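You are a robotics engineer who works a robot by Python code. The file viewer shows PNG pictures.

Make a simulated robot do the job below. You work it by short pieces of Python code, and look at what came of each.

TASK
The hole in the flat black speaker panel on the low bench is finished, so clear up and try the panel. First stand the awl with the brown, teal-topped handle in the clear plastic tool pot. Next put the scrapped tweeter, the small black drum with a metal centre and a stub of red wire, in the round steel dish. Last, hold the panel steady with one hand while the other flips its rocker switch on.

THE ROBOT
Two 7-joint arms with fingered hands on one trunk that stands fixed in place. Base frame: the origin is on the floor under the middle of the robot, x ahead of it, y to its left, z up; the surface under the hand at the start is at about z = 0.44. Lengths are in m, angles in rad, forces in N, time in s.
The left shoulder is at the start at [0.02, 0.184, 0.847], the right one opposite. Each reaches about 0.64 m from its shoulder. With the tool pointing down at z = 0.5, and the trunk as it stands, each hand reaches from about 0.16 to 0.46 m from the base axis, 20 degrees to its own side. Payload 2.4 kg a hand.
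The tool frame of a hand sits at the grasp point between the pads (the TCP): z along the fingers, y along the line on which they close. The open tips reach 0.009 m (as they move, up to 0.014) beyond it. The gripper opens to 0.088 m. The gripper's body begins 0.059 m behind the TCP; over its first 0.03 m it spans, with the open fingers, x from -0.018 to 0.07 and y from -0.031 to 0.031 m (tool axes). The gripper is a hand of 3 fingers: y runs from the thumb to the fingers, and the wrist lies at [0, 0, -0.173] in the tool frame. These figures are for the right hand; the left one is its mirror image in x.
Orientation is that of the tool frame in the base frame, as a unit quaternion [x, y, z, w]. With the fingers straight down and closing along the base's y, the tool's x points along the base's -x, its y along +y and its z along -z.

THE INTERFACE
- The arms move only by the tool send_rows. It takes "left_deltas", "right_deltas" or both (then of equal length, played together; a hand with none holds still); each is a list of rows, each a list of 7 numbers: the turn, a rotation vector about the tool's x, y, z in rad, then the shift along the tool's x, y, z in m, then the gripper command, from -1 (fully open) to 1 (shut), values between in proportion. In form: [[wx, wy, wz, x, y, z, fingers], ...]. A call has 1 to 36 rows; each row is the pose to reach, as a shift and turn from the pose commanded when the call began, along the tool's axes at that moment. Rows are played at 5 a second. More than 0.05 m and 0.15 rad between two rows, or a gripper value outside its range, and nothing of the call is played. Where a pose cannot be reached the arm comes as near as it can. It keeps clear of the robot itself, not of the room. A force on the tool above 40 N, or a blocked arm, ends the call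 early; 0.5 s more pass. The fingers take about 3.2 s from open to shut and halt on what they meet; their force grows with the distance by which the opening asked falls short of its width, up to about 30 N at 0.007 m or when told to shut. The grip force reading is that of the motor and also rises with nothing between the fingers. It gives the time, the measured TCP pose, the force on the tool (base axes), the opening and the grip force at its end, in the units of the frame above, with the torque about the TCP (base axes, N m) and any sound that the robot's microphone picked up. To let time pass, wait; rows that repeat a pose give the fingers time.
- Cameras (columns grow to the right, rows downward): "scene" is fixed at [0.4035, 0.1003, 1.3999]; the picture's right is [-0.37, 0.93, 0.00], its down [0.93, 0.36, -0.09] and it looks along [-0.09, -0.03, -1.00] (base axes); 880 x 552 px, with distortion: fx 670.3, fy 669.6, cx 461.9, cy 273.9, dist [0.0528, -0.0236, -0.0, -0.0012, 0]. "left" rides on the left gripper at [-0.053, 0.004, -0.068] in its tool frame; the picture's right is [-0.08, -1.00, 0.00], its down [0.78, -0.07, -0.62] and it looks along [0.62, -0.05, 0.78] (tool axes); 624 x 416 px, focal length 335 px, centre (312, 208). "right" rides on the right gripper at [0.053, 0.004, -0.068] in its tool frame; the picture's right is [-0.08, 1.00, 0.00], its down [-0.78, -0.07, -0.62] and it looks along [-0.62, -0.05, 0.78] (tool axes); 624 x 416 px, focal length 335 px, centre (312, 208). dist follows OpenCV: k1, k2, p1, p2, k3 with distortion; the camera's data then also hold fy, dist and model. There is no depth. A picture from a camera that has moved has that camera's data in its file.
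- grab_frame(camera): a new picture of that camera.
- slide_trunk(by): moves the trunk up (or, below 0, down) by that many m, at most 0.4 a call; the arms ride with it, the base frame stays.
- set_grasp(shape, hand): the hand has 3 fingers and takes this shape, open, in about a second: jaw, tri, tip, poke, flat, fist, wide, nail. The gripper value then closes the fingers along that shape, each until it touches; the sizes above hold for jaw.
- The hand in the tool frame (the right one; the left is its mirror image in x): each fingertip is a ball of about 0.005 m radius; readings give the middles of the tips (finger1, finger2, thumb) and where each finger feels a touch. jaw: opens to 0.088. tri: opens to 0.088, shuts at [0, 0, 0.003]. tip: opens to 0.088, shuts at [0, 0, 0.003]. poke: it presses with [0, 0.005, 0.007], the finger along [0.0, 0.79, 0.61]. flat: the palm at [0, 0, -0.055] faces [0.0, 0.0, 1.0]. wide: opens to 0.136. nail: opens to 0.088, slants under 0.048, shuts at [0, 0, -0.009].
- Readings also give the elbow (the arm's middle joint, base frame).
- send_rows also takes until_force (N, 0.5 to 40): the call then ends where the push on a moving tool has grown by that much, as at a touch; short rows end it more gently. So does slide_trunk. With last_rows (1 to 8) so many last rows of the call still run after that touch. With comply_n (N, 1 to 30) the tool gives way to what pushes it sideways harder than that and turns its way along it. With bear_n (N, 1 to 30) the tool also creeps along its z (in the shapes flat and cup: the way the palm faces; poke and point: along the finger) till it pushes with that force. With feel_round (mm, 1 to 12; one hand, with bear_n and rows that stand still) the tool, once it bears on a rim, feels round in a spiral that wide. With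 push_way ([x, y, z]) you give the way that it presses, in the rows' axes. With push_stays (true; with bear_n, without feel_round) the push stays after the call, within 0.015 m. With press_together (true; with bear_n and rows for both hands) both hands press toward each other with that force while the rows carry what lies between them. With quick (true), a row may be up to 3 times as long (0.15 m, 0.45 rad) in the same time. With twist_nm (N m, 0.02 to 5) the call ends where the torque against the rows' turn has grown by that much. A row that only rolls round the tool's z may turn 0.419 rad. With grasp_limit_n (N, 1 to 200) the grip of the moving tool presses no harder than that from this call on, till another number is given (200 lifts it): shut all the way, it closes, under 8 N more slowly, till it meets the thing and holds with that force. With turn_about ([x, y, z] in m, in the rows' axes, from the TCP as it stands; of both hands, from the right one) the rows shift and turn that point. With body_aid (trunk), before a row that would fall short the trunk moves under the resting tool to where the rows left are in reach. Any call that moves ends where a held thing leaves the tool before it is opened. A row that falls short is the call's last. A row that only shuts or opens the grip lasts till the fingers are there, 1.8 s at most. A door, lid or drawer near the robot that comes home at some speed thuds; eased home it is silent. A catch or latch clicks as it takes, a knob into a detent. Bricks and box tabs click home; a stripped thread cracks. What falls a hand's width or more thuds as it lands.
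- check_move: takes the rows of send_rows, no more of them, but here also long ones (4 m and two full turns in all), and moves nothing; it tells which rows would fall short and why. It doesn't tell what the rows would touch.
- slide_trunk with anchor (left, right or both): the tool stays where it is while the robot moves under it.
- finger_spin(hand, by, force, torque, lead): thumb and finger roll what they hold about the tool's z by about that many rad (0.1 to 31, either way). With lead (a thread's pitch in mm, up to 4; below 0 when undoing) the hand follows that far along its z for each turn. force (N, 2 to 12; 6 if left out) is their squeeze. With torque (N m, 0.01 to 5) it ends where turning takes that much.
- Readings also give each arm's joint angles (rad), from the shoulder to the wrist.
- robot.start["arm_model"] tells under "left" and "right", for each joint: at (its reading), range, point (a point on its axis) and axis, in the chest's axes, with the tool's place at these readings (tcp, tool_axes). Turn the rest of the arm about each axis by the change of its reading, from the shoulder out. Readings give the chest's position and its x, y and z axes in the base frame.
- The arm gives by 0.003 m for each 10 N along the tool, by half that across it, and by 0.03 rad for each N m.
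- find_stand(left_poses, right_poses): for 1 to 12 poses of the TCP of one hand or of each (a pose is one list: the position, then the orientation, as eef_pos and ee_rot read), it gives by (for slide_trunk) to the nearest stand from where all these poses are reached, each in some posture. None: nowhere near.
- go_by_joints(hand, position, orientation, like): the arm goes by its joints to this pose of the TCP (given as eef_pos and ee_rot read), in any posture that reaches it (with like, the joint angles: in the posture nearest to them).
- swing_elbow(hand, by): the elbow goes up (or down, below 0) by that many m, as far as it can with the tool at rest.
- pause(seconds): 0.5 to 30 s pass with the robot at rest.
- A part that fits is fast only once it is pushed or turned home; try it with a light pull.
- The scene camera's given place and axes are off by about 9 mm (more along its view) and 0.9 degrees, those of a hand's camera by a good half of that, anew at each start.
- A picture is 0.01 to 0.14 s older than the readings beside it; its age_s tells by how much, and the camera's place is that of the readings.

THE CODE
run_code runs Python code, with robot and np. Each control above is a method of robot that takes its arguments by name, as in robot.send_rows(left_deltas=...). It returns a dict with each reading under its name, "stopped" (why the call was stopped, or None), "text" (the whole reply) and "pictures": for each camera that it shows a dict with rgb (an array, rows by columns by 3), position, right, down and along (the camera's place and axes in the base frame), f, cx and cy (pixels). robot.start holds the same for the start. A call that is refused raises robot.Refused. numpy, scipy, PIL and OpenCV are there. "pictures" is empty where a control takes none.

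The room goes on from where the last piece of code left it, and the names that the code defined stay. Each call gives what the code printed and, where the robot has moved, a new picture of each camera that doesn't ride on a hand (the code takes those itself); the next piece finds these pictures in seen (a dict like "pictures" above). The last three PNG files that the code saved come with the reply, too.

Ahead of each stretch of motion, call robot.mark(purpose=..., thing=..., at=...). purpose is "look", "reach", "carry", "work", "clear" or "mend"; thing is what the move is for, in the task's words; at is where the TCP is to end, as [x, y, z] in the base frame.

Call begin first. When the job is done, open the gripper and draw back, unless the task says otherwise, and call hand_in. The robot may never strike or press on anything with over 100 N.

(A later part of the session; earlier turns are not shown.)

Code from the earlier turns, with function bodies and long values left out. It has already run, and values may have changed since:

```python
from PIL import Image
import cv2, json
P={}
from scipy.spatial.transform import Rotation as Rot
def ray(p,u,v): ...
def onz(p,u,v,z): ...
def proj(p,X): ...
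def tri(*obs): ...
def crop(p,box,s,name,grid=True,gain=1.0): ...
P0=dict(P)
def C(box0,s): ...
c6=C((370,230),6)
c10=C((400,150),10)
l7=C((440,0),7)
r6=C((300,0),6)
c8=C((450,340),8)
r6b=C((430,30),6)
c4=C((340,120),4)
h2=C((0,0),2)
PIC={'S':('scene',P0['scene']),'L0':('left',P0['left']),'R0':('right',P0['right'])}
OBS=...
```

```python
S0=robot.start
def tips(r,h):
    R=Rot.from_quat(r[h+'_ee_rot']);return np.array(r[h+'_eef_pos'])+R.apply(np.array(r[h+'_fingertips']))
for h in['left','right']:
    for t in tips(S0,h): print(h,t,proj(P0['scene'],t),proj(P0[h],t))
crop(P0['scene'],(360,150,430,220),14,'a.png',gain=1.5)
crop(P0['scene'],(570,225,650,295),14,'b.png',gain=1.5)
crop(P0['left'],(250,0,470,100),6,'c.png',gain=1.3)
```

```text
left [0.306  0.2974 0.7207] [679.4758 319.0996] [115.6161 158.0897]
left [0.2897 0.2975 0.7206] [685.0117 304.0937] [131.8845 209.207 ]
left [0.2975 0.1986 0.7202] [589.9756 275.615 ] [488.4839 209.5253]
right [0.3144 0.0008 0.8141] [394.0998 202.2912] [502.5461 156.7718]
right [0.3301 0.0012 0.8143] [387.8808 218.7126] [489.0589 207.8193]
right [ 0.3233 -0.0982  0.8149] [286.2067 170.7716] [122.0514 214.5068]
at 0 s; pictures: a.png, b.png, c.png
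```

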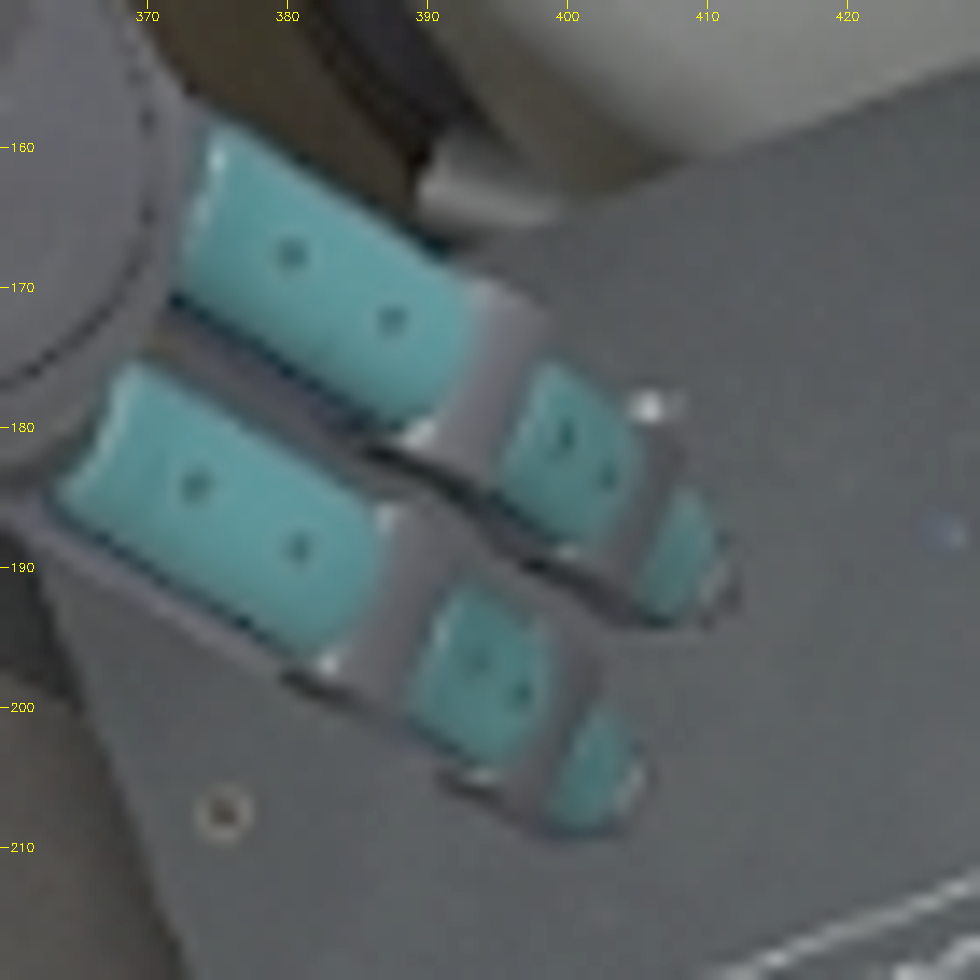

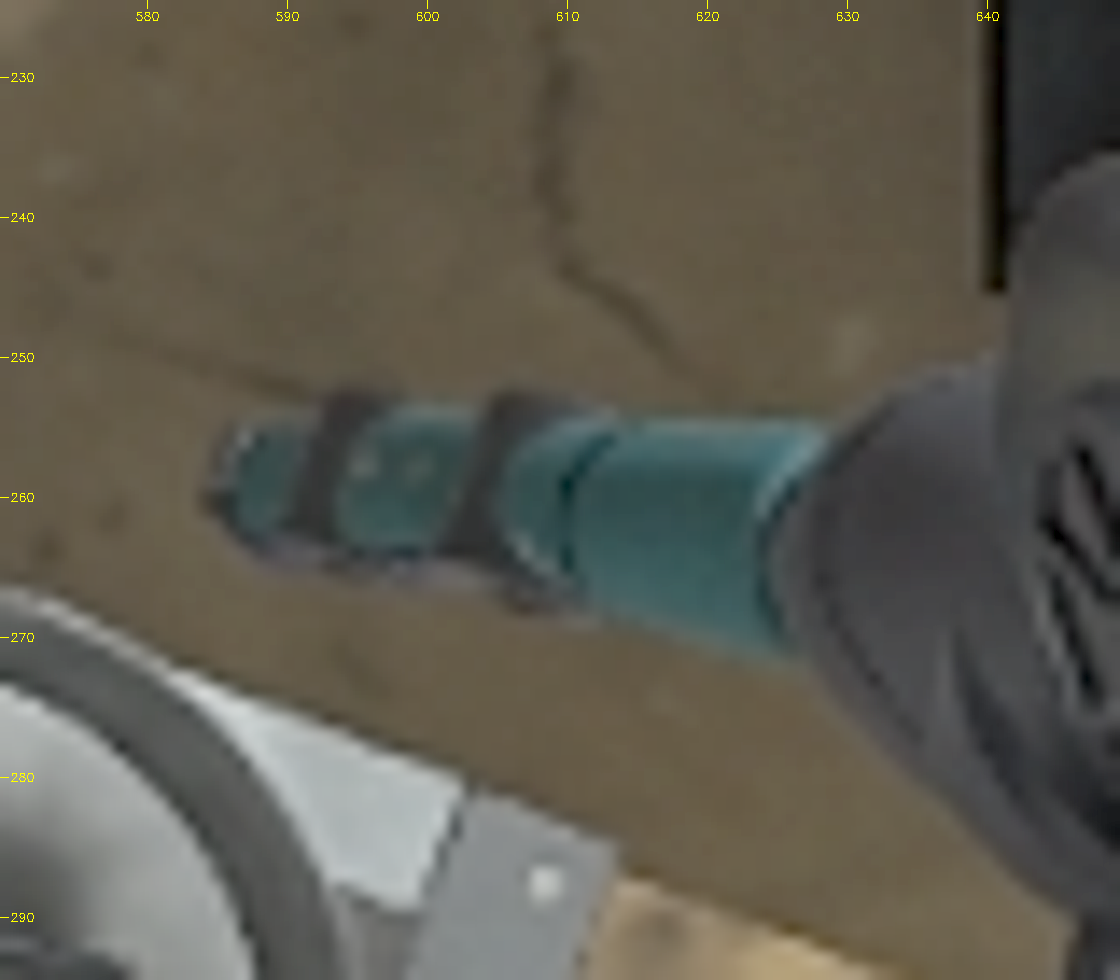

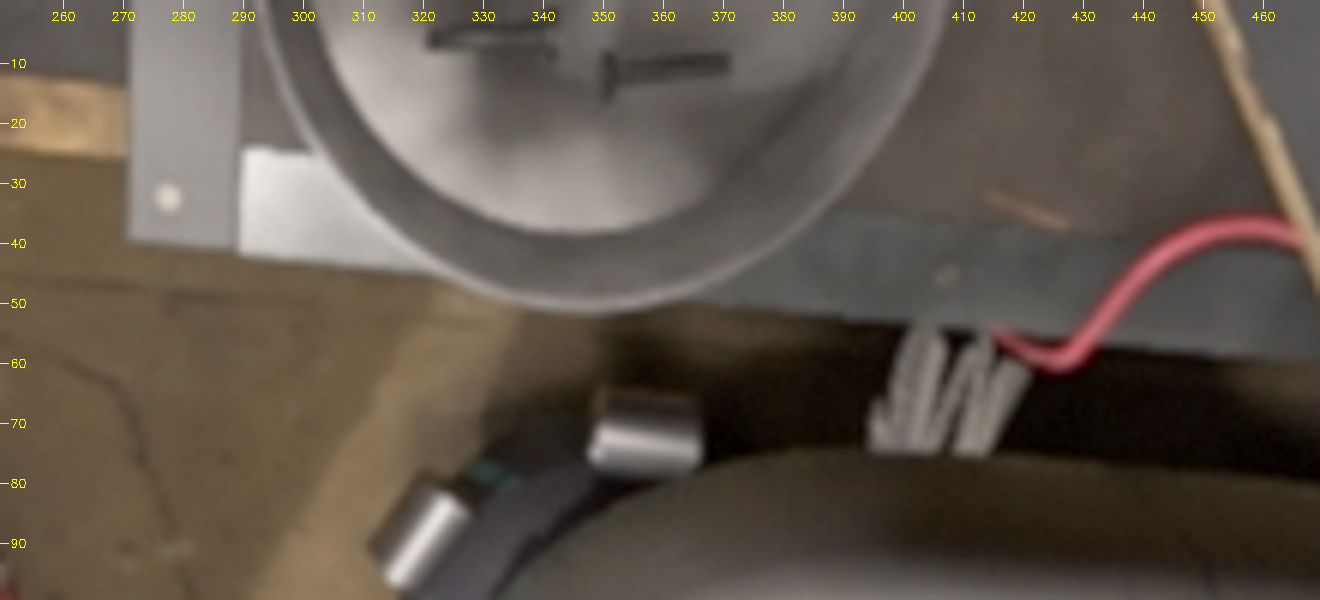

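```python
from scipy.optimize import least_squares
l6=C((250,0),6);s14=C((570,225),14)
OBS['rivet']={'S':s14(545,883),'L0':l6(168,197)}
OBS['bcorner']={'S':s14(618,846),'L0':l6(128,240)}
OBS['strip']={'S':s14(462,782),'L0':l6(240,254)}
OBS['strip2']={'S':s14(415,910),'L0':l6(243,149)}
KNOWN=[('S',tips(S0,'right')[0],(406.7,189.5),1.5),('S',tips(S0,'right')[1],(400.7,204.5),1.5),('S',tips(S0,'left')[2],(589,260),1.5)]
PLANES={'panel':['labA','labB','labC','labD','ioTR','ioTL','ioBL','ioBR','cauBL','h1','h2','h3','h4','h5','cauTR','cauBR','h6'],
        'bench':['speck1','speck2','speck3','bcorner','strip','strip2']}
def corr(p,d):
    q=dict(p);M=np.array([p['right'],p['down'],p['along']]).T
    u,_,vt=np.linalg.svd(M);M=u@vt
    q['position']=np.array(p['position'])+M@d[:3]
    M2=M@Rot.from_rotvec(d[3:6]).as_matrix()
    q['right'],q['down'],q['along']=M2.T
    return q
CAMS=['scene','left','right']
SIG={'scene':np.array([.007,.007,.025,.011,.011,.011]),'left':np.array([.003,.003,.005,.006,.006,.006]),'right':np.array([.003,.003,.005,.006,.006,.006])}
CAL={c:np.zeros(6) for c in CAMS}
ZK={}
def BA(verbose=True):
    global CAL,PT,PZ
    names=list(OBS);pl=list(PLANES)
    X0=np.array([tri(*[(corr(PIC[n][1],CAL[PIC[n][0]]),*uv) for n,uv in OBS[k].items()])[0] for k in names])
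    pics=[n for n in PIC if PIC[n][0]!='scene']
    def unpack(x):
        cal={c:x[6*i:6*i+6] for i,c in enumerate(CAMS)};pz=dict(zip(pl,x[18:18+len(pl)]))
        o=18+len(pl);pp={n:x[o+6*i:o+6*i+6] for i,n in enumerate(pics)};o+=6*len(pics)
        return cal,pz,pp,dict(zip(names,x[o:].reshape(-1,3)))
    def res(x,det=False):
        cal,pz,pp,X=unpack(x);r=[];D={}
        cp={n:corr(p,cal[c]+pp.get(n,0)) for n,(c,p) in PIC.items()}
        for k in names:
            for n,uv in OBS[k].items():
                e=proj(cp[n],X[k])-uv;r+=list(e/(.4 if PIC[n][0]=='scene' else .7));D.setdefault(k,{})[n]=e.round(1).tolist()
        for n,Xk,uv,s in KNOWN:
            e=proj(cp[n],Xk)-uv;r+=list(e/s);D.setdefault('known',[]).append(e.round(1).tolist())
        for c in CAMS:r+=list(cal[c]/SIG[c])
        for n in pics:r+=list(pp[n]/np.array([.0004]*3+[.001]*3))
        for p_,ks in PLANES.items():
            r+=[(X[k][2]-pz[p_])/.001 for k in ks]
            if p_ in ZK:r.append((pz[p_]-ZK[p_])/.0007)
        return D if det else np.array(r)
    x0=np.concatenate([CAL[c] for c in CAMS]+[[.45]*len(pl),np.zeros(6*len(pics)),X0.ravel()])
    s=least_squares(res,x0,loss='soft_l1',f_scale=2.5,x_scale=.01)
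    CAL,PZ,pp,PT=unpack(s.x);D=res(s.x,True)
    cov=np.linalg.inv(s.jac.T@s.jac);sd=unpack(np.sqrt(np.diag(cov)))
    print(CAL,PZ,sd[1],s.cost)
    if verbose:
        for k in (names if verbose is True else verbose):print(k,PT[k],sd[3][k],D[k])
    print(D['known'])
BA()
def cc(c,p):return corr(p,CAL[c])
```

```text
{'scene': array([-0.0079,  0.01  , -0.0397, -0.0099,  0.0002,  0.0081]), 'left': array([ 0.    ,  0.0005,  0.0002,  0.    ,  0.0033, -0.001 ]), 'right': array([-0.0007, -0.0007, -0.0021,  0.0014,  0.0024, -0.0045])} {'panel': np.float64(0.4704098923174216), 'bench': np.float64(0.43439840398310714)} {'panel': np.float64(0.005502124852483118), 'bench': np.float64(0.006489254778730676)} 9.724798782399976
labA [0.3217 0.0837 0.4707] [0.002  0.0018 0.0055] {'S': [-0.2, 0.1], 'L0': [-0.3, 0.1]}
labB [0.3467 0.1054 0.4702] [0.0019 0.0018 0.0056] {'S': [0.0, -0.1], 'R0': [0.1, 0.3]}
labC [0.4002 0.0455 0.4704] [0.002  0.0019 0.0056] {'S': [0.0, 0.0], 'R0': [-0.1, 0.0]}
labD [0.3757 0.0232 0.4707] [0.002  0.002  0.0056] {'S': [-0.1, 0.2], 'R0': [-0.0, -0.6]}
ioTR [0.3225 0.0075 0.4704] [0.002  0.002  0.0055] {'S': [-0.0, -0.0], 'R0': [0.1, -0.4], 'L0': [0.1, -0.2]}
ioTL [ 0.3476 -0.0201  0.4703] [0.002  0.0022 0.0056] {'S': [0.1, -0.1], 'R0': [-0.0, 0.2]}
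ioBL [0.3748 0.0046 0.4703] [0.002  0.0021 0.0056] {'S': [0.1, -0.1], 'R0': [-0.1, 0.3]}
ioBR [0.3499 0.0322 0.4705] [0.0019 0.0019 0.0056] {'S': [0.0, 0.1], 'R0': [-0.1, -0.1]}
cauBL [ 0.328  -0.0323  0.4703] [0.002  0.0023 0.0056] {'S': [0.1, -0.1], 'R0': [-0.1, 0.3]}
h1 [0.2832 0.0897 0.4702] [0.0021 0.0018 0.0055] {'S': [0.1, 0.1], 'L0': [0.2, 0.2]}
h2 [0.3651 0.1592 0.4705] [0.002  0.0019 0.0056] {'S': [0.0, 0.0], 'R0': [-0.0, -0.1]}
h3 [ 0.3757 -0.0181  0.4704] [0.002  0.0022 0.0056] {'S': [0.0, 0.0], 'R0': [-0.1, 0.0]}
h4 [0.4527 0.0511 0.4704] [0.0023 0.0019 0.0056] {'S': [-0.1, 0.0], 'R0': [0.2, -0.1]}
h5 [0.4657 0.1013 0.4704] [0.0023 0.0019 0.0056] {'S': [-0.1, 0.0], 'R0': [0.2, -0.1]}
cauTR [0.2484 0.0219 0.4705] [0.0022 0.002  0.0056] {'S': [0.1, -0.1], 'L0': [0.0, -0.2]}
cauBR [0.2651 0.0373 0.4706] [0.0022 0.002  0.0056] {'S': [0.1, -0.2], 'L0': [-0.0, -0.5]}
led [ 0.2423 -0.025   0.4714] [0.0023 0.0024 0.0058] {'S': [-0.0, 0.1], 'L0': [-0.0, 0.1]}
h6 [ 0.196  -0.0296  0.4701] [0.0026 0.0024 0.0056] {'S': [0.1, 0.0], 'L0': [0.2, 0.1]}
awltip [0.3459 0.0501 0.4771] [0.0019 0.0018 0.006 ] {'S': [0.1, -0.0], 'R0': [-0.1, 0.1]}
awlcap [0.2571 0.0511 0.4794] [0.0021 0.0019 0.0056] {'S': [0.1, -0.1], 'L0': [0.1, -0.2]}
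awlferr [0.2982 0.0501 0.4776] [0.002  0.0019 0.0055] {'S': [-0.2, 0.5], 'L0': [-0.1, 0.8]}
speck1 [0.5091 0.2566 0.4344] [0.0028 0.0027 0.0065] {'S': [-0.0, 0.0], 'R0': [0.1, -0.0]}
speck2 [0.4593 0.2477 0.4344] [0.0025 0.0026 0.0065] {'S': [-0.0, 0.0], 'R0': [0.0, -0.0]}
speck3 [0.5007 0.121  0.4344] [0.0027 0.0021 0.0065] {'S': [0.0, -0.0], 'R0': [-0.0, 0.1]}
twc [0.417  0.2634 0.453 ] [0.0022 0.0026 0.0063] {'S': [-0.0, 0.0], 'R0': [0.0, -0.0]}
wireend [0.4237 0.2134 0.4489] [0.0022 0.0023 0.0063] {'S': [0.0, -0.0], 'R0': [-0.1, 0.1]}
yel1 [0.4837 0.1979 0.4776] [0.0024 0.0022 0.0061] {'S': [-0.1, 0.0], 'R0': [0.2, -0.2]}
yel2 [0.4945 0.1678 0.4782] [0.0025 0.002  0.006 ] {'S': [0.1, -0.0], 'R0': [-0.1, 0.1]}
rivet [0.2807 0.2789 0.436 ] [0.0028 0.0029 0.0105] {'S': [-0.0, 0.0], 'L0': [-0.1, 0.1]}
estop [0.055  0.1063 0.2574] [0.0054 0.0031 0.0108] {'S': [0.0, -0.0], 'L0': [0.1, -0.1]}
bcorner [0.2738 0.2852 0.4344] [0.0024 0.0028 0.0066] {'S': [0.1, -0.1], 'L0': [0.1, -0.2]}
strip [0.2732 0.2672 0.4345] [0.0024 0.0026 0.0066] {'S': [-0.0, -0.1], 'L0': [-0.1, -0.2]}
strip2 [0.2883 0.2673 0.4344] [0.0023 0.0026 0.0066] {'S': [-0.0, 0.1], 'L0': [-0.0, 0.2]}
[[-0.8, 0.4], [-0.5, 0.8], [1.1, -1.5]]
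at 0 s; pictures: none, as the robot has not moved
```

```python
S=cc('scene',P0['scene']);L0=cc('left',P0['left']);R0=cc('right',P0['right'])
def fitcircle(obs,x0):
    def res(x):
        r=[]
        for p,pts in obs:
            for uv in pts:
                X=onz(p,*uv,x[2]);r.append(np.hypot(X[0]-x[0],X[1]-x[1])-x[3])
        return np.array(r)*1000
    s=least_squares(res,x0);return s.x,s.fun.round(1)
rim=fitcircle([(S,[c8(421,434),c8(149,715),c8(694,715),c8(421,996),c8(228,515),c8(615,517)]),(R0,[r6b(297,950),r6b(328,862),r6b(315,1025),r6b(755,830),r6b(748,885),r6b(742,780)])],[.52,.19,.53,.045]);print('pot rim',rim)
base=fitcircle([(S,[c8(400,407),c8(270,425),c8(500,428)]),(R0,[r6b(162,760),r6b(205,620),r6b(300,557),r6b(390,533),r6b(175,815)])],[.52,.19,.44,.04]);print('pot base',base)
dish=fitcircle([(S,[c6(941,420),c6(1148,217),c6(1354,420),c6(1148,632)]),(L0,[l6(262,0),l6(580,313),l6(945,0),l6(380,235),l6(810,210)]),(R0,[r6b(660,55),r6(1243,60),r6(1300,188)])],[.33,.22,.46,.05]);print('dish',dish)
for n,uv,z in [('wool',c8(458,720),.51),('bottlecap',c8(284,618),.50),('bottlebase',c8(270,550),.44),('tweez1',c8(622,888),.54),('tweez2',c8(597,925),.54),('sw',c10(372,310),.475),('swON',c10(388,350),.477),('swOFF',c10(355,262),.472),
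 ('corner1',c6(977,651),.47),('corner2',c6(376,882),.47),('corner3',c4(467,99),.47),('butt',c10(742,598),.478),('handle end',c10(630,886),.478),('spk',c6(592,568),.47),('knob',c6(803,663),.472),
 ('twL',c8(850,246),.453),('twR',c8(1052,246),.453),('coil',c4(314,1166),.53),('box',c4(430,1260),.47)]:
    print(n,onz(S,*uv,z))
def ortho(p,x0,x1,y0,y1,z,res=.0004,name='o.png',gain=1.4):
    xs=np.arange(x1,x0,-res);ys=np.arange(y1,y0,-res)
    X,Y=np.meshgrid(xs,ys,indexing='ij');Pw=np.stack([X,Y,np.full_like(X,z)],-1).reshape(-1,3)
    uv=proj(p,Pw).astype(np.float32)
    a=cv2.remap(p['rgb'],uv[0].reshape(X.shape),uv[1].reshape(X.shape),cv2.INTER_CUBIC)
    a=np.ascontiguousarray((255*(a/255.)**(1/gain)).astype(np.uint8))
    st=.02 if res>.00025 else .01
    for x in np.arange(np.ceil(x0/st)*st,x1,st):
        r=int((x1-x)/res);cv2.line(a,(0,r),(10,r),(255,255,0));cv2.putText(a,'%.2f'%x,(12,r+4),0,.4,(255,255,0))
    for y in np.arange(np.ceil(y0/st)*st,y1,st):
        c=int((y1-y)/res);cv2.line(a,(c,0),(c,10),(255,255,0));cv2.putText(a,'%.2f'%y,(c-14,22),0,.4,(255,255,0))
    Image.fromarray(a).save(name)
ortho(S,.15,.6,-.15,.33,.47)
```

```text
pot rim (array([0.5204, 0.1932, 0.5375, 0.045 ]), array([ 0.3, -0.1, -0. ,  0.5,  0.2,  0.3, -0.5,  0.1, -0. , -0.5,  0.2,
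       -0.4]))
pot base (array([0.5211, 0.1926, 0.4462, 0.0435]), array([-1.2,  0.9,  0.3, -1.7,  0.9, -0.3,  0.2,  0.9]))
dish (array([0.3254, 0.2168, 0.4566, 0.0506]), array([ 0.1, -0. , -0.6,  0.3, -0.8,  1. , -0.5,  0.9, -0.7,  0.4, -0.1,
       -0. ]))
wool [0.5224 0.2024 0.51  ]
bottlecap [0.5181 0.1695 0.5   ]
bottlebase [0.5139 0.1673 0.44  ]
tweez1 [0.5346 0.2336 0.54  ]
tweez2 [0.5416 0.2318 0.54  ]
sw [ 0.2285 -0.0151  0.475 ]
swON [ 0.2335 -0.0106  0.477 ]
swOFF [ 0.2221 -0.0204  0.472 ]
corner1 [0.3928 0.1957 0.47  ]
corner2 [0.4954 0.0812 0.47  ]
corner3 [ 0.1667 -0.0084  0.47  ]
butt [0.2493 0.0506 0.478 ]
handle end [0.2945 0.0505 0.478 ]
spk [0.4073 0.1025 0.47  ]
knob [0.4104 0.1577 0.472 ]
twL [0.4239 0.2455 0.453 ]
twR [0.4107 0.2797 0.453 ]
coil [0.5399 0.0811 0.53  ]
box [0.5636 0.1303 0.47  ]
at 0 s; pictures: o.png
```

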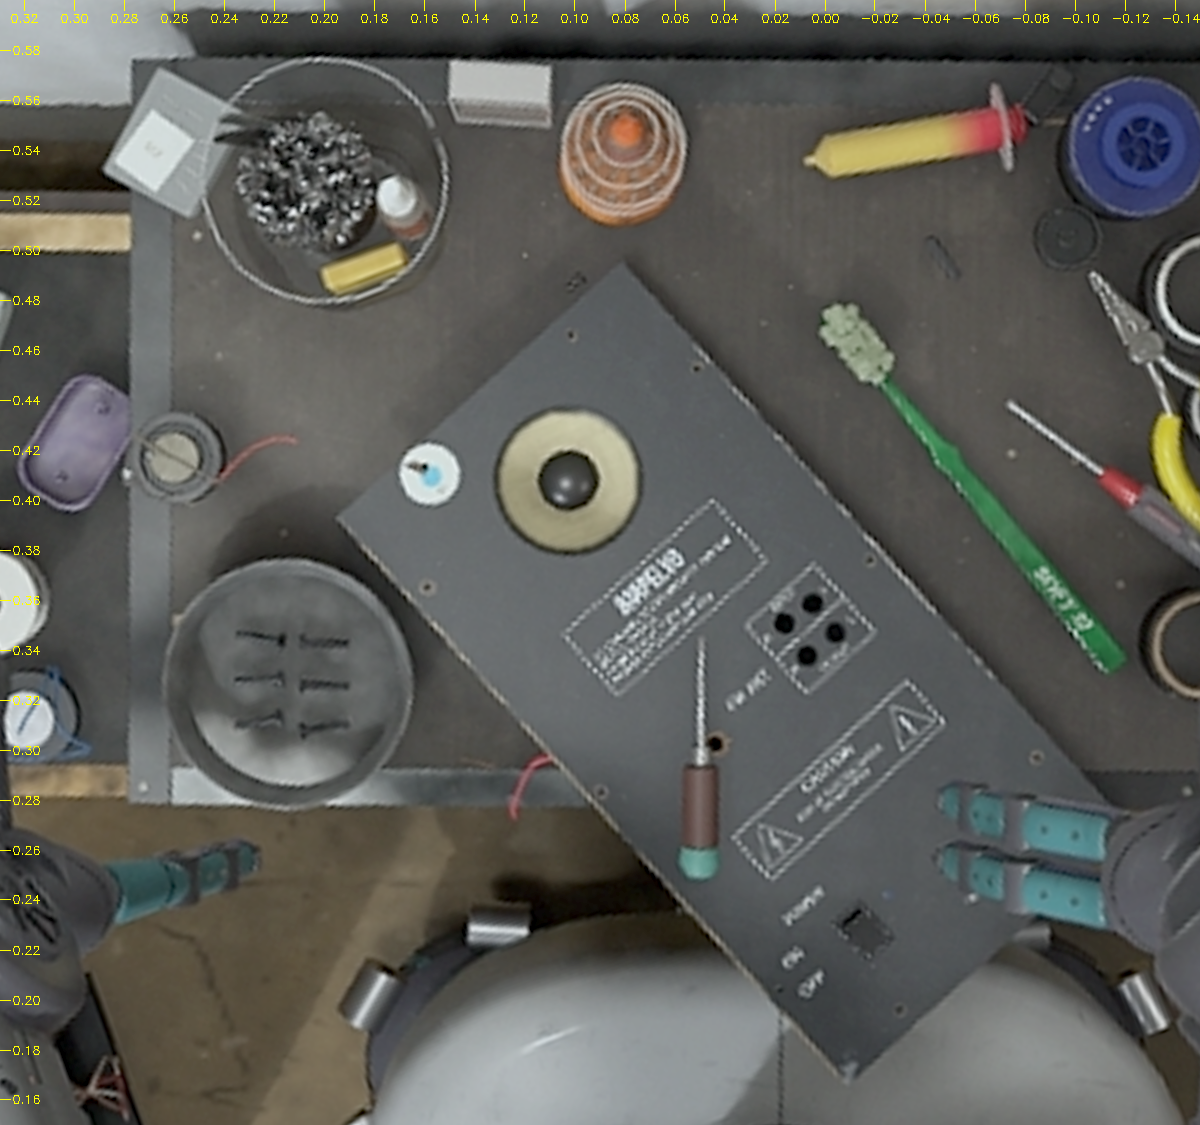

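```python
robot.mark(purpose='look',thing='clear plastic tool pot',at=list(S0['right_eef_pos']))
r=robot.set_grasp(shape='poke',hand='right');print(r['text'])
ST=dict(S0);ST.update(r)
g=robot.grab_frame(camera='right');print(g['text'])
PIC['R1']=('right',g['pictures']['right'])
crop(PIC['R1'][1],(0,0,624,416),2,'a.png')
crop(PIC['R1'][1],(420,100,580,250),8,'b.png',gain=1.3)
```

```text
time_s: 1.6
left_eef_pos: [0.2976, 0.2487, 0.7236]
left_ee_rot: [0.0, 1.0, 0.0, 0.0]
left_force: [-0.4, -0.4, -0.7]
left_torque: [0.0, 0.0, 0.04]
left_grip_width: 0.088
left_grip_force: 0.0
left_shape: jaw
left_fingertips: [[-0.0084, 0.0487, 0.0029], [0.0079, 0.0488, 0.003], [0.0001, -0.0501, 0.0034]]
left_joint angles: [2.601, -0.22, -0.452, 2.018, 0.588, -0.787, 0.829]
left_elbow: [0.1635, 0.1441, 1.0381]
right_eef_pos: [0.3226, -0.0476, 0.818]
right_ee_rot: [-0.001, 1.0, 0.0, 0.0]
right_force: [-0.6, -1.2, -0.2]
right_torque: [0.03, 0.01, 0.01]
right_grip_width: 0.0002
right_grip_force: 0.1
right_shape: poke
right_fingertips: [[0.0074, 0.0072, -0.0183], [-0.0079, 0.007, -0.0177], [-0.0006, 0.0089, -0.0005]]
right_joint angles: [2.635, 0.058, 0.668, 1.574, -0.37, -1.21, -0.848]
right_elbow: [0.154, -0.1828, 1.0465]
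trunk travel left (down, up): [-0.06, 0.77]
chest position: [-0.0009, 0.0002, 0.8459]
chest axes: [[1.0, 0.0, -0.0002], [0.0, 1.0, 0.0], [0.0002, 0.0, 1.0]]
taken
at 2 s; pictures: scene, a.png, b.png
```

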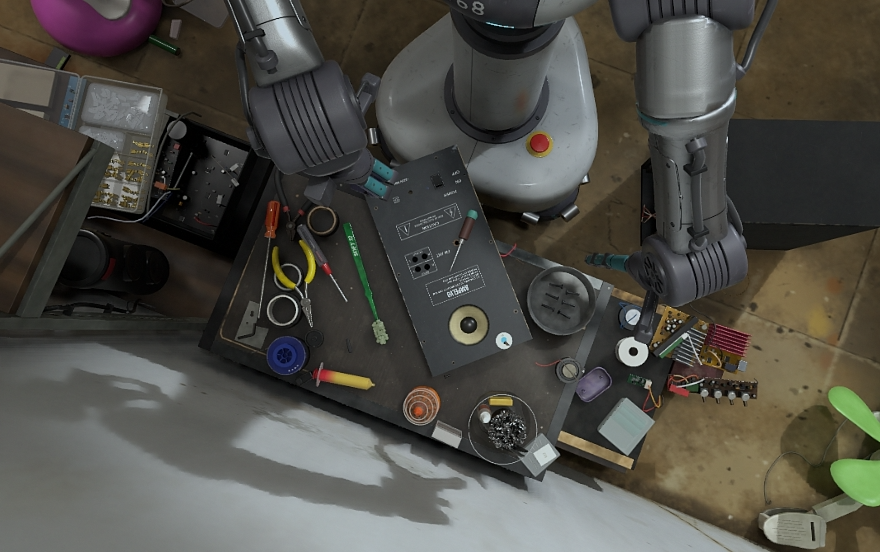

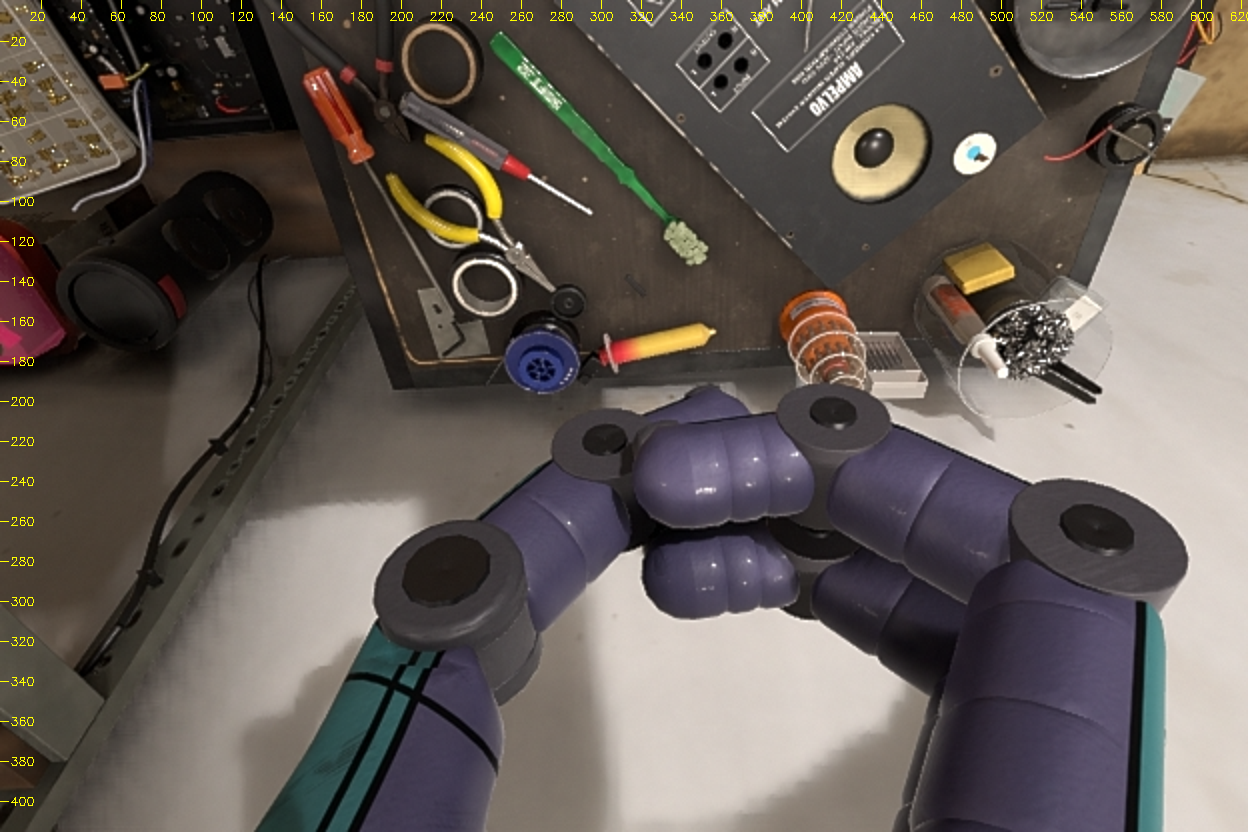

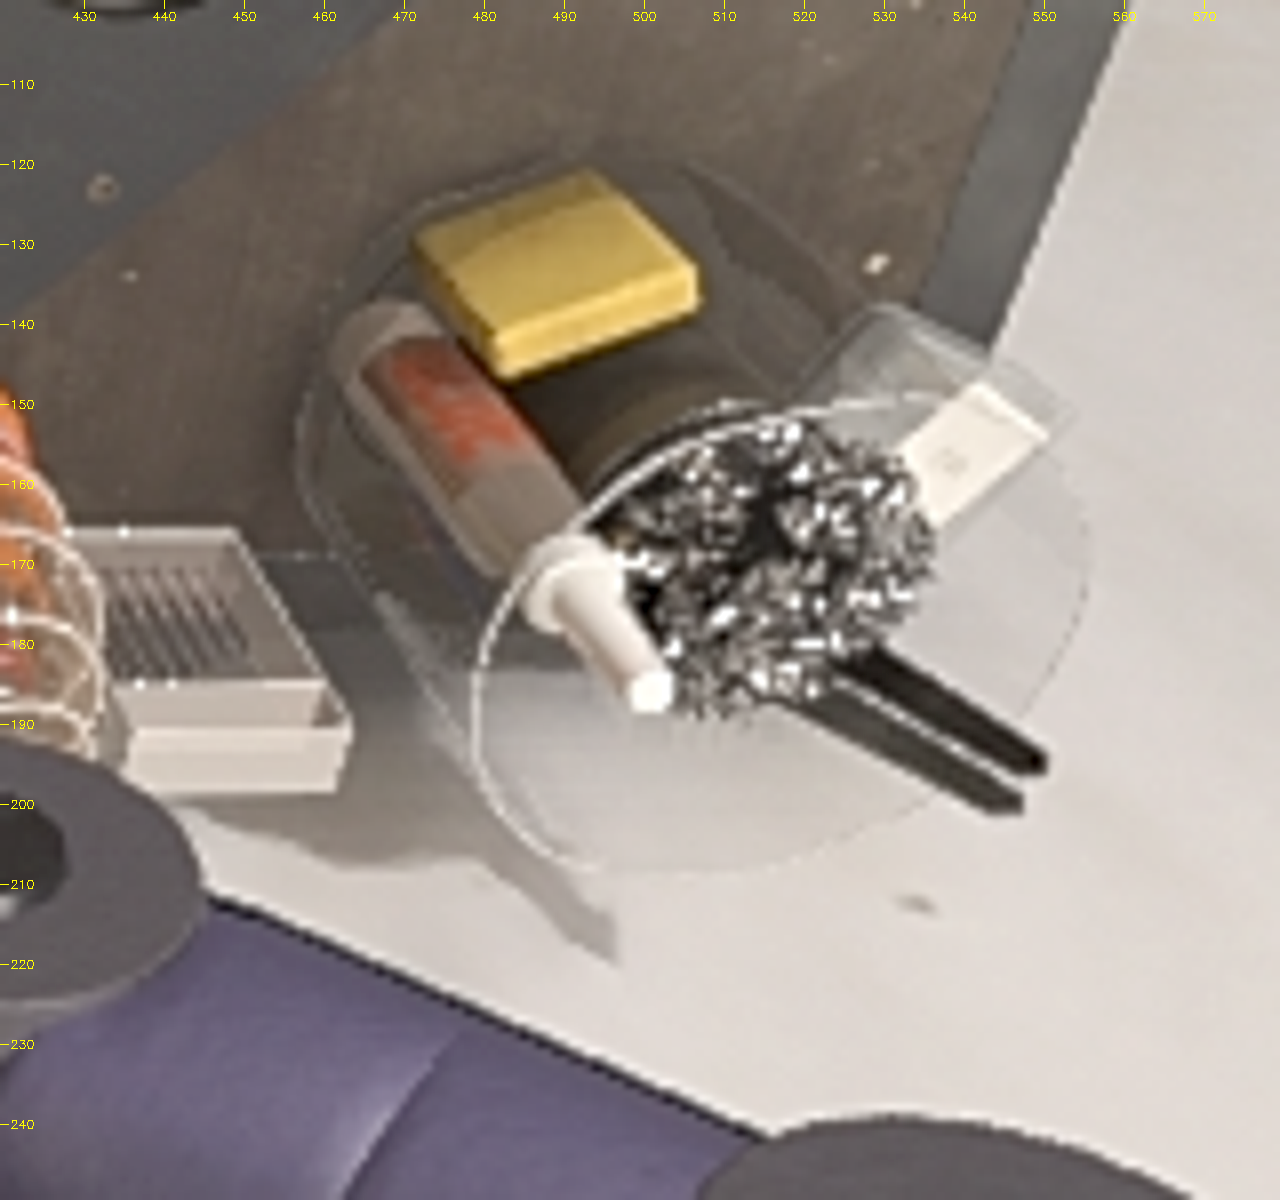

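```python
R1=cc('right',PIC['R1'][1]);r8=C((420,100),8)
for n,a,b in [('wool',c8(458,720),r8(765,565)),('nozzle',c8(288,637),r8(651,692)),('tw1',c8(622,888),r8(1044,763)),('tw2',c8(597,925),r8(1020,802))]:
    print(n,tri((S,*a),(R1,*b)))
rim=fitcircle([(S,[c8(421,434),c8(149,715),c8(694,715),c8(421,996),c8(228,515),c8(615,517)]),(R1,[r8(477,720),r8(600,497),r8(720,430),r8(900,396),r8(1088,570),r8(1030,705),r8(660,875),r8(540,845)])],[.52,.19,.53,.045]);print('pot rim',rim)
ortho(S,.46,.58,.13,.26,.51,res=.00015,name='a.png')
ortho(S,.46,.58,.13,.26,.44,res=.00015,name='b.png',gain=2)
crop(PIC['R1'][1],(445,110,565,215),10,'c.png',gain=2.2)
```

```text
wool (array([0.5213, 0.2027, 0.5131]), [0.001, 0.001])
nozzle (array([0.5153, 0.167 , 0.5528]), [0.0002, 0.0002])
tw1 (array([0.5335, 0.2311, 0.5529]), [0.0007, 0.0007])
tw2 (array([0.5402, 0.2293, 0.5538]), [0.0006, 0.0006])
pot rim (array([0.5203, 0.1933, 0.5377, 0.0451]), array([ 0.2, -0. , -0.3,  0.5,  0.2,  0.1, -0.8,  0.7, -0. , -0.5, -0.3,
        0.5, -0.4,  0.2]))
at 2 s; pictures: a.png, b.png, c.png
```

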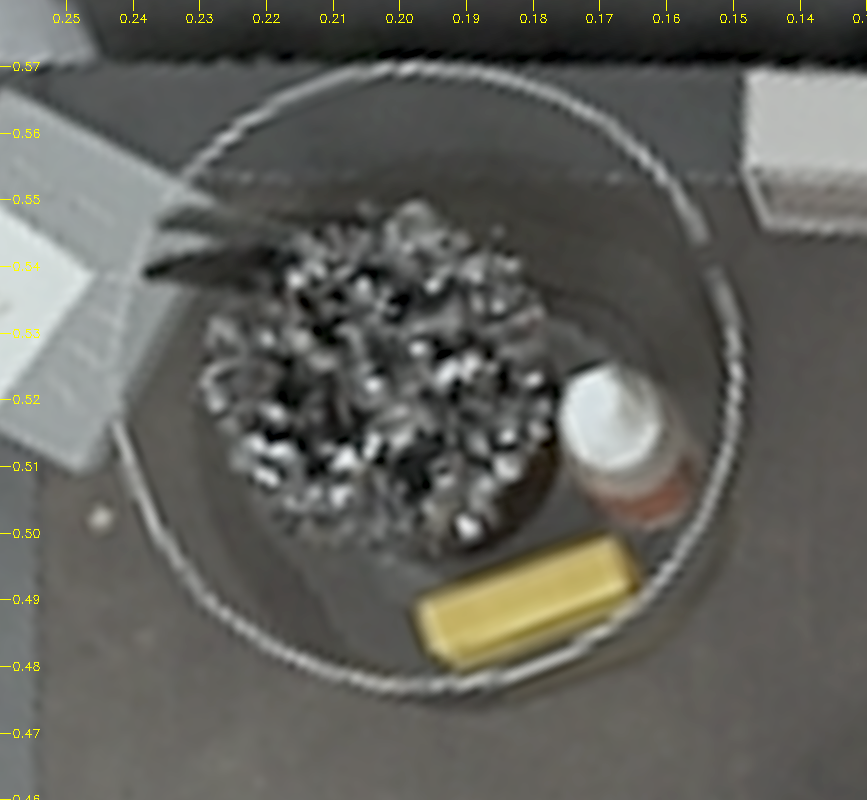

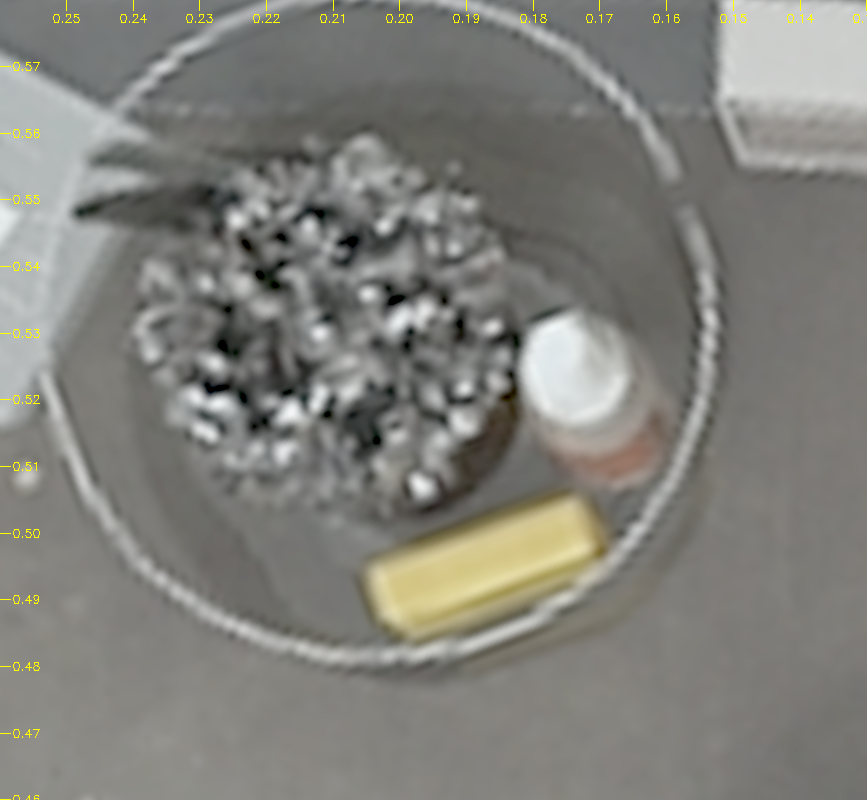

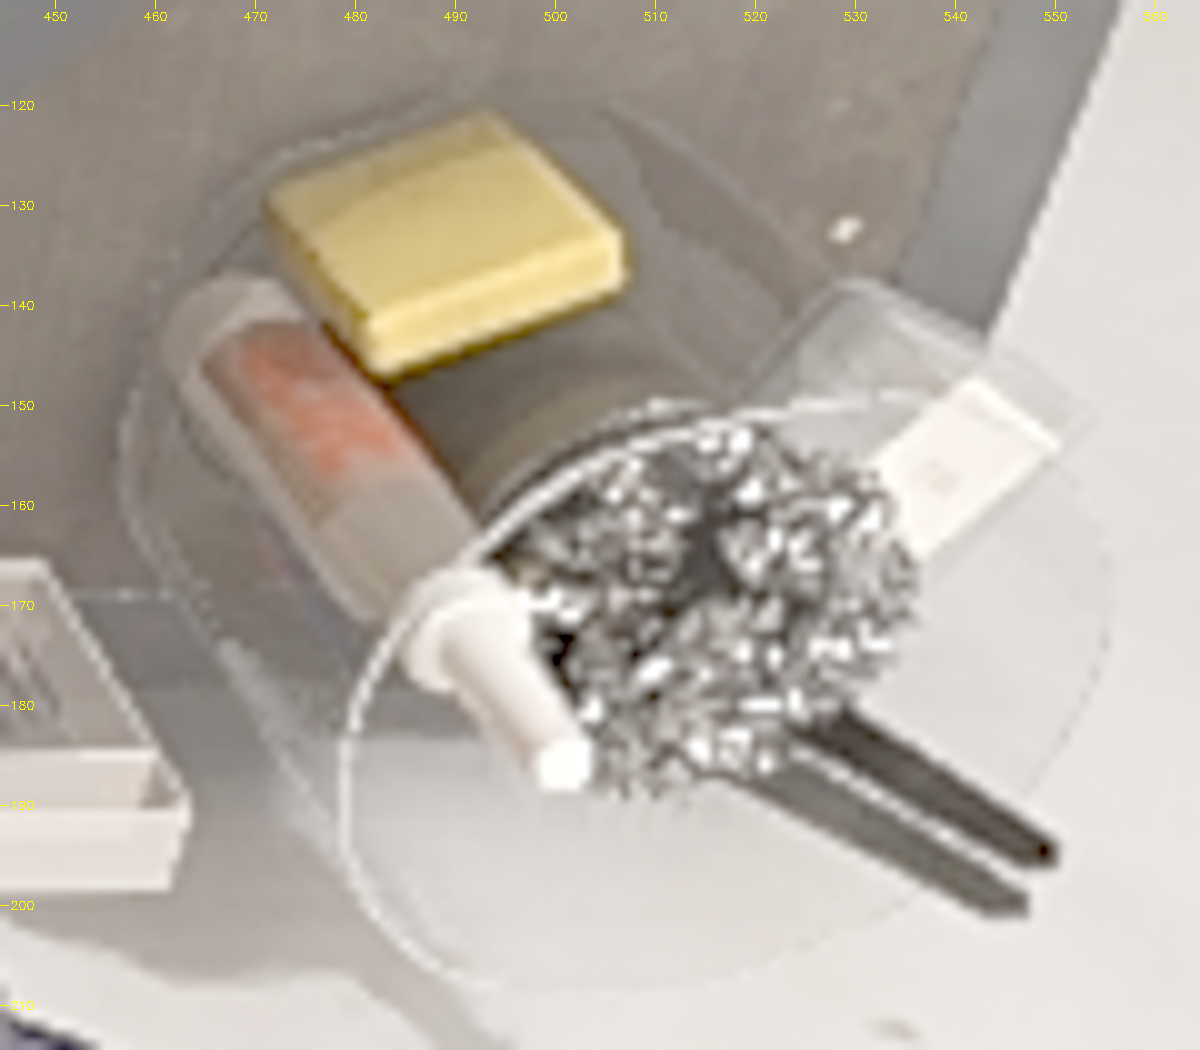

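```python
RD=Rot.from_quat([0,1,0,0])
def ori(tilt=0,az=0,roll=0):
    # fingers lean 'tilt' deg from straight down toward azimuth 'az'; roll about the finger axis (ccw seen from above)
    return Rot.from_euler('z',az,degrees=True)*Rot.from_euler('y',-tilt,degrees=True)*Rot.from_euler('z',roll,degrees=True)*RD
def gw(w):return float(np.clip(1-2*w/.088,-1,1))
def pose(h):return np.array(ST[h+'_eef_pos']),Rot.from_quat(ST[h+'_ee_rot'])
def rows(h,poses,base=None):
    p0,R0_=base or pose(h)
    return [[*map(float,(R0_.inv()*R).as_rotvec()),*map(float,R0_.inv().apply(np.array(p)-p0)),float(g)] for p,R,g in poses]
def ease(n,a=.2):
    t=np.linspace(0,1,2001);v=np.minimum(1,np.minimum(t,1-t)/a+.1);s=np.cumsum(v);s=(s-s[0])/(s[-1]-s[0])
    return np.interp(np.arange(1,n+1)/n,t,s)
def bez(pts,s):
    q=[np.array(p,float) for p in pts]
    while len(q)>1:q=[(1-s)*a+s*b for a,b in zip(q,q[1:])]
    return q[0]
def slerp(A,B,s):return A*Rot.from_rotvec((A.inv()*B).as_rotvec()*s)
def line(h,p,R,g,n,via=(),g0=None):
    p0,R0_=pose(h)
    return [(bez([p0,*via,p],s),slerp(R0_,R,s),g if g0 is None else g0+(g-g0)*s) for s in ease(n)]
def show(r,hs=('left','right')):
    for l in r['text'].split('\n'):
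        if any(l.startswith(h) for h in('left_','right_')) and not any(l.startswith(h) for h in hs):continue
        if l.startswith('chest axes'):continue
        print(l)
def send(left=None,right=None,**kw):
    a={}
    if left is not None:a['left_deltas']=rows('left',left)
    if right is not None:a['right_deltas']=rows('right',right)
    r=robot.send_rows(**a,**kw);ST.update(r);print('stopped:',r['stopped']);show(r,[h for h,v in(('left',left),('right',right)) if v is not None]);return r
def snap(c,name):
    p=robot.grab_frame(camera=c)['pictures'][c];PIC[name]=(c,p);return p
Rg=ori(20,0,-180);G=np.array([.267,.0508,.482])
pre=G-Rg.apply([0,0,.06])
p0,_=pose('left')
path1=[(bez([p0,[.27,.15,.68],pre-Rg.apply([0,0,.06]),pre],s),ori(20*s,0,-180*s),-1+(gw(.034)+1)*s) for s in ease(27,.15)]
print(robot.check_move(left_deltas=rows('left',path1))['text'])
chk=path1[2::3]+[(G,Rg,0)]+[(bez([G,G+[0,0,.15],[.40,.13,.66],[.543,.173,.65]],s),ori(20+50*s,10*s,-180*(1-s)),0) for s in np.linspace(.1,1,10)]+[([.543,.173,.55],ori(70,10,0),0)]
print(robot.check_move(left_deltas=rows('left',chk))['text'])
```

```text
every row is in reach
left fingertips at the last pose, as now bent (base frame): [[0.24, 0.002, 0.533], [0.256, 0.002, 0.538], [0.248, 0.101, 0.535]]
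every row is in reach
left fingertips at the last pose, as now bent (base frame): [[0.54, 0.222, 0.556], [0.535, 0.221, 0.541], [0.555, 0.124, 0.549]]
at 2 s; pictures: scene
```

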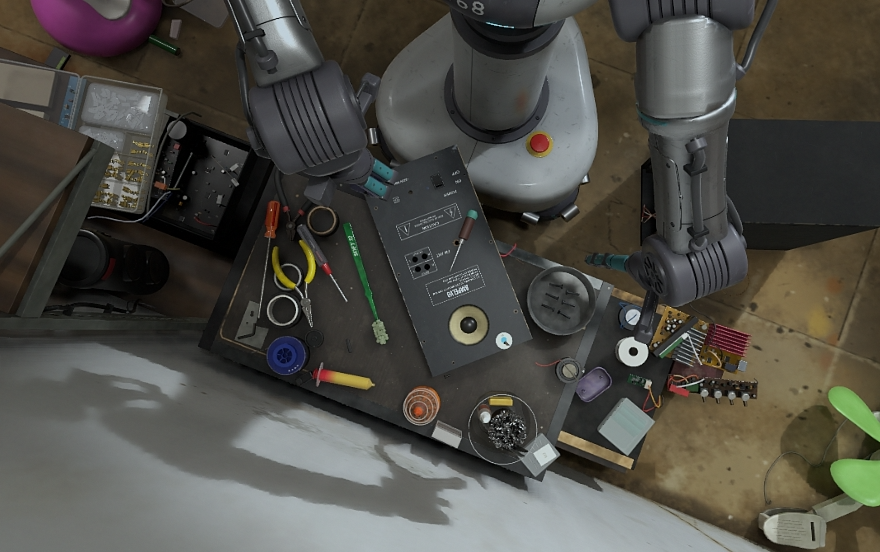

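```python
print(ori(70,10,0).apply(Rg.inv().apply([1,0,0])))
robot.mark(purpose='reach',thing='awl',at=G.tolist())
r=send(left=path1)
p=snap('left','L1');crop(p,(0,0,624,416),2,'a.png',gain=1.3)
print(tips(ST,'left'))
```

```text
[-0.  0. -1.]
stopped: None
time_s: 7.4
left_eef_pos: [0.2467, 0.0512, 0.5383]
left_ee_rot: [0.985, -0.001, 0.174, 0.0]
left_force: [0.1, 0.4, 0.7]
left_torque: [-0.03, 0.06, 0.01]
left_grip_width: 0.0351
left_grip_force: 0.1
left_shape: jaw
left_fingertips: [[-0.0088, 0.0226, 0.0035], [0.009, 0.0226, 0.0039], [0.0006, -0.023, 0.0018]]
left_joint angles: [2.023, -0.415, 0.403, 2.18, 0.66, 0.614, -1.682]
left_elbow: [0.2238, 0.077, 0.9194]
left joints allow a turn about the tool's z of: [1.222, -6.283]
trunk travel left (down, up): [-0.06, 0.77]
chest position: [-0.0009, 0.0002, 0.8457]
[[0.2396 0.0286 0.532 ]
 [0.2564 0.0286 0.5377]
 [0.2479 0.0742 0.5368]]
at 7 s; pictures: scene, a.png
```

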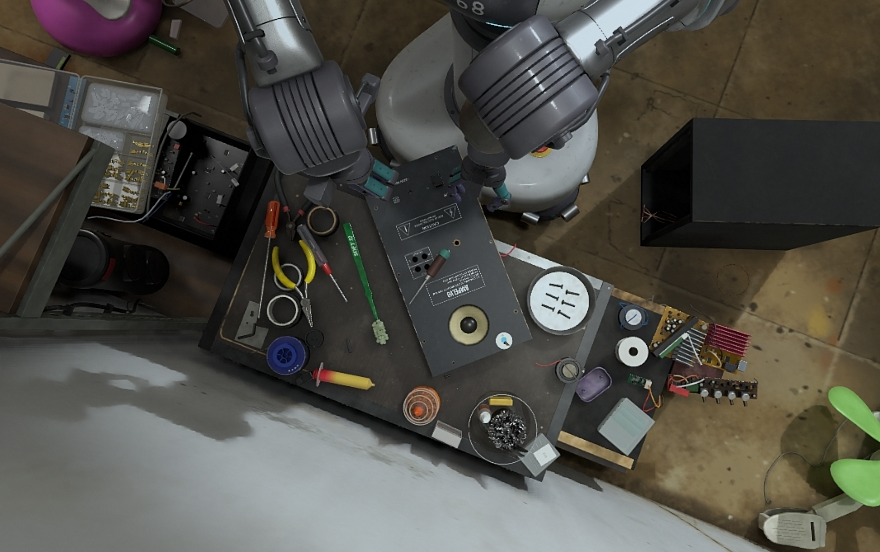

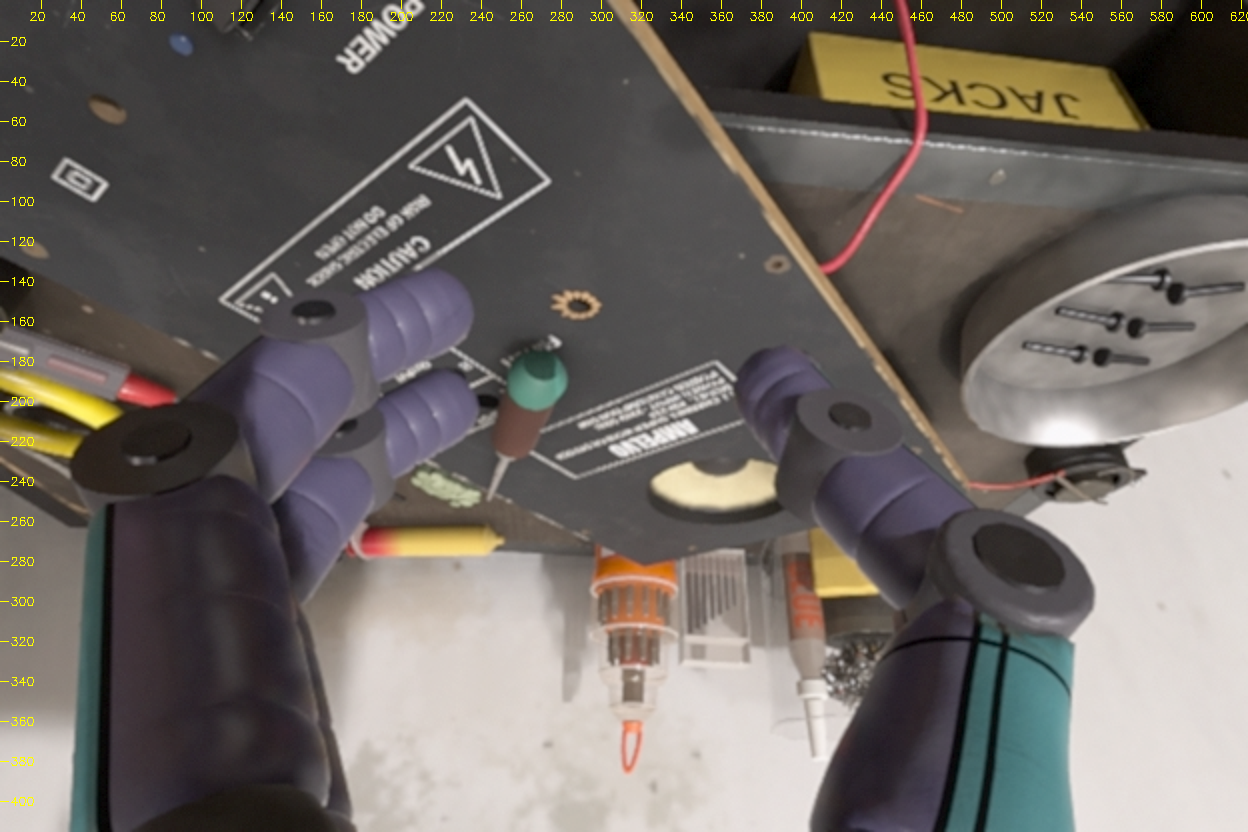

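```python
ps=snap('scene','S1');p=snap('left','L1')
crop(ps,(390,230,490,320),12,'a.png',gain=1.5)
crop(p,(80,0,420,270),4,'b.png',gain=1.4)
crop(p,(370,120,624,400),5,'c.png',gain=1.2)
```

```text
at 7 s; pictures: a.png, b.png, c.png
```

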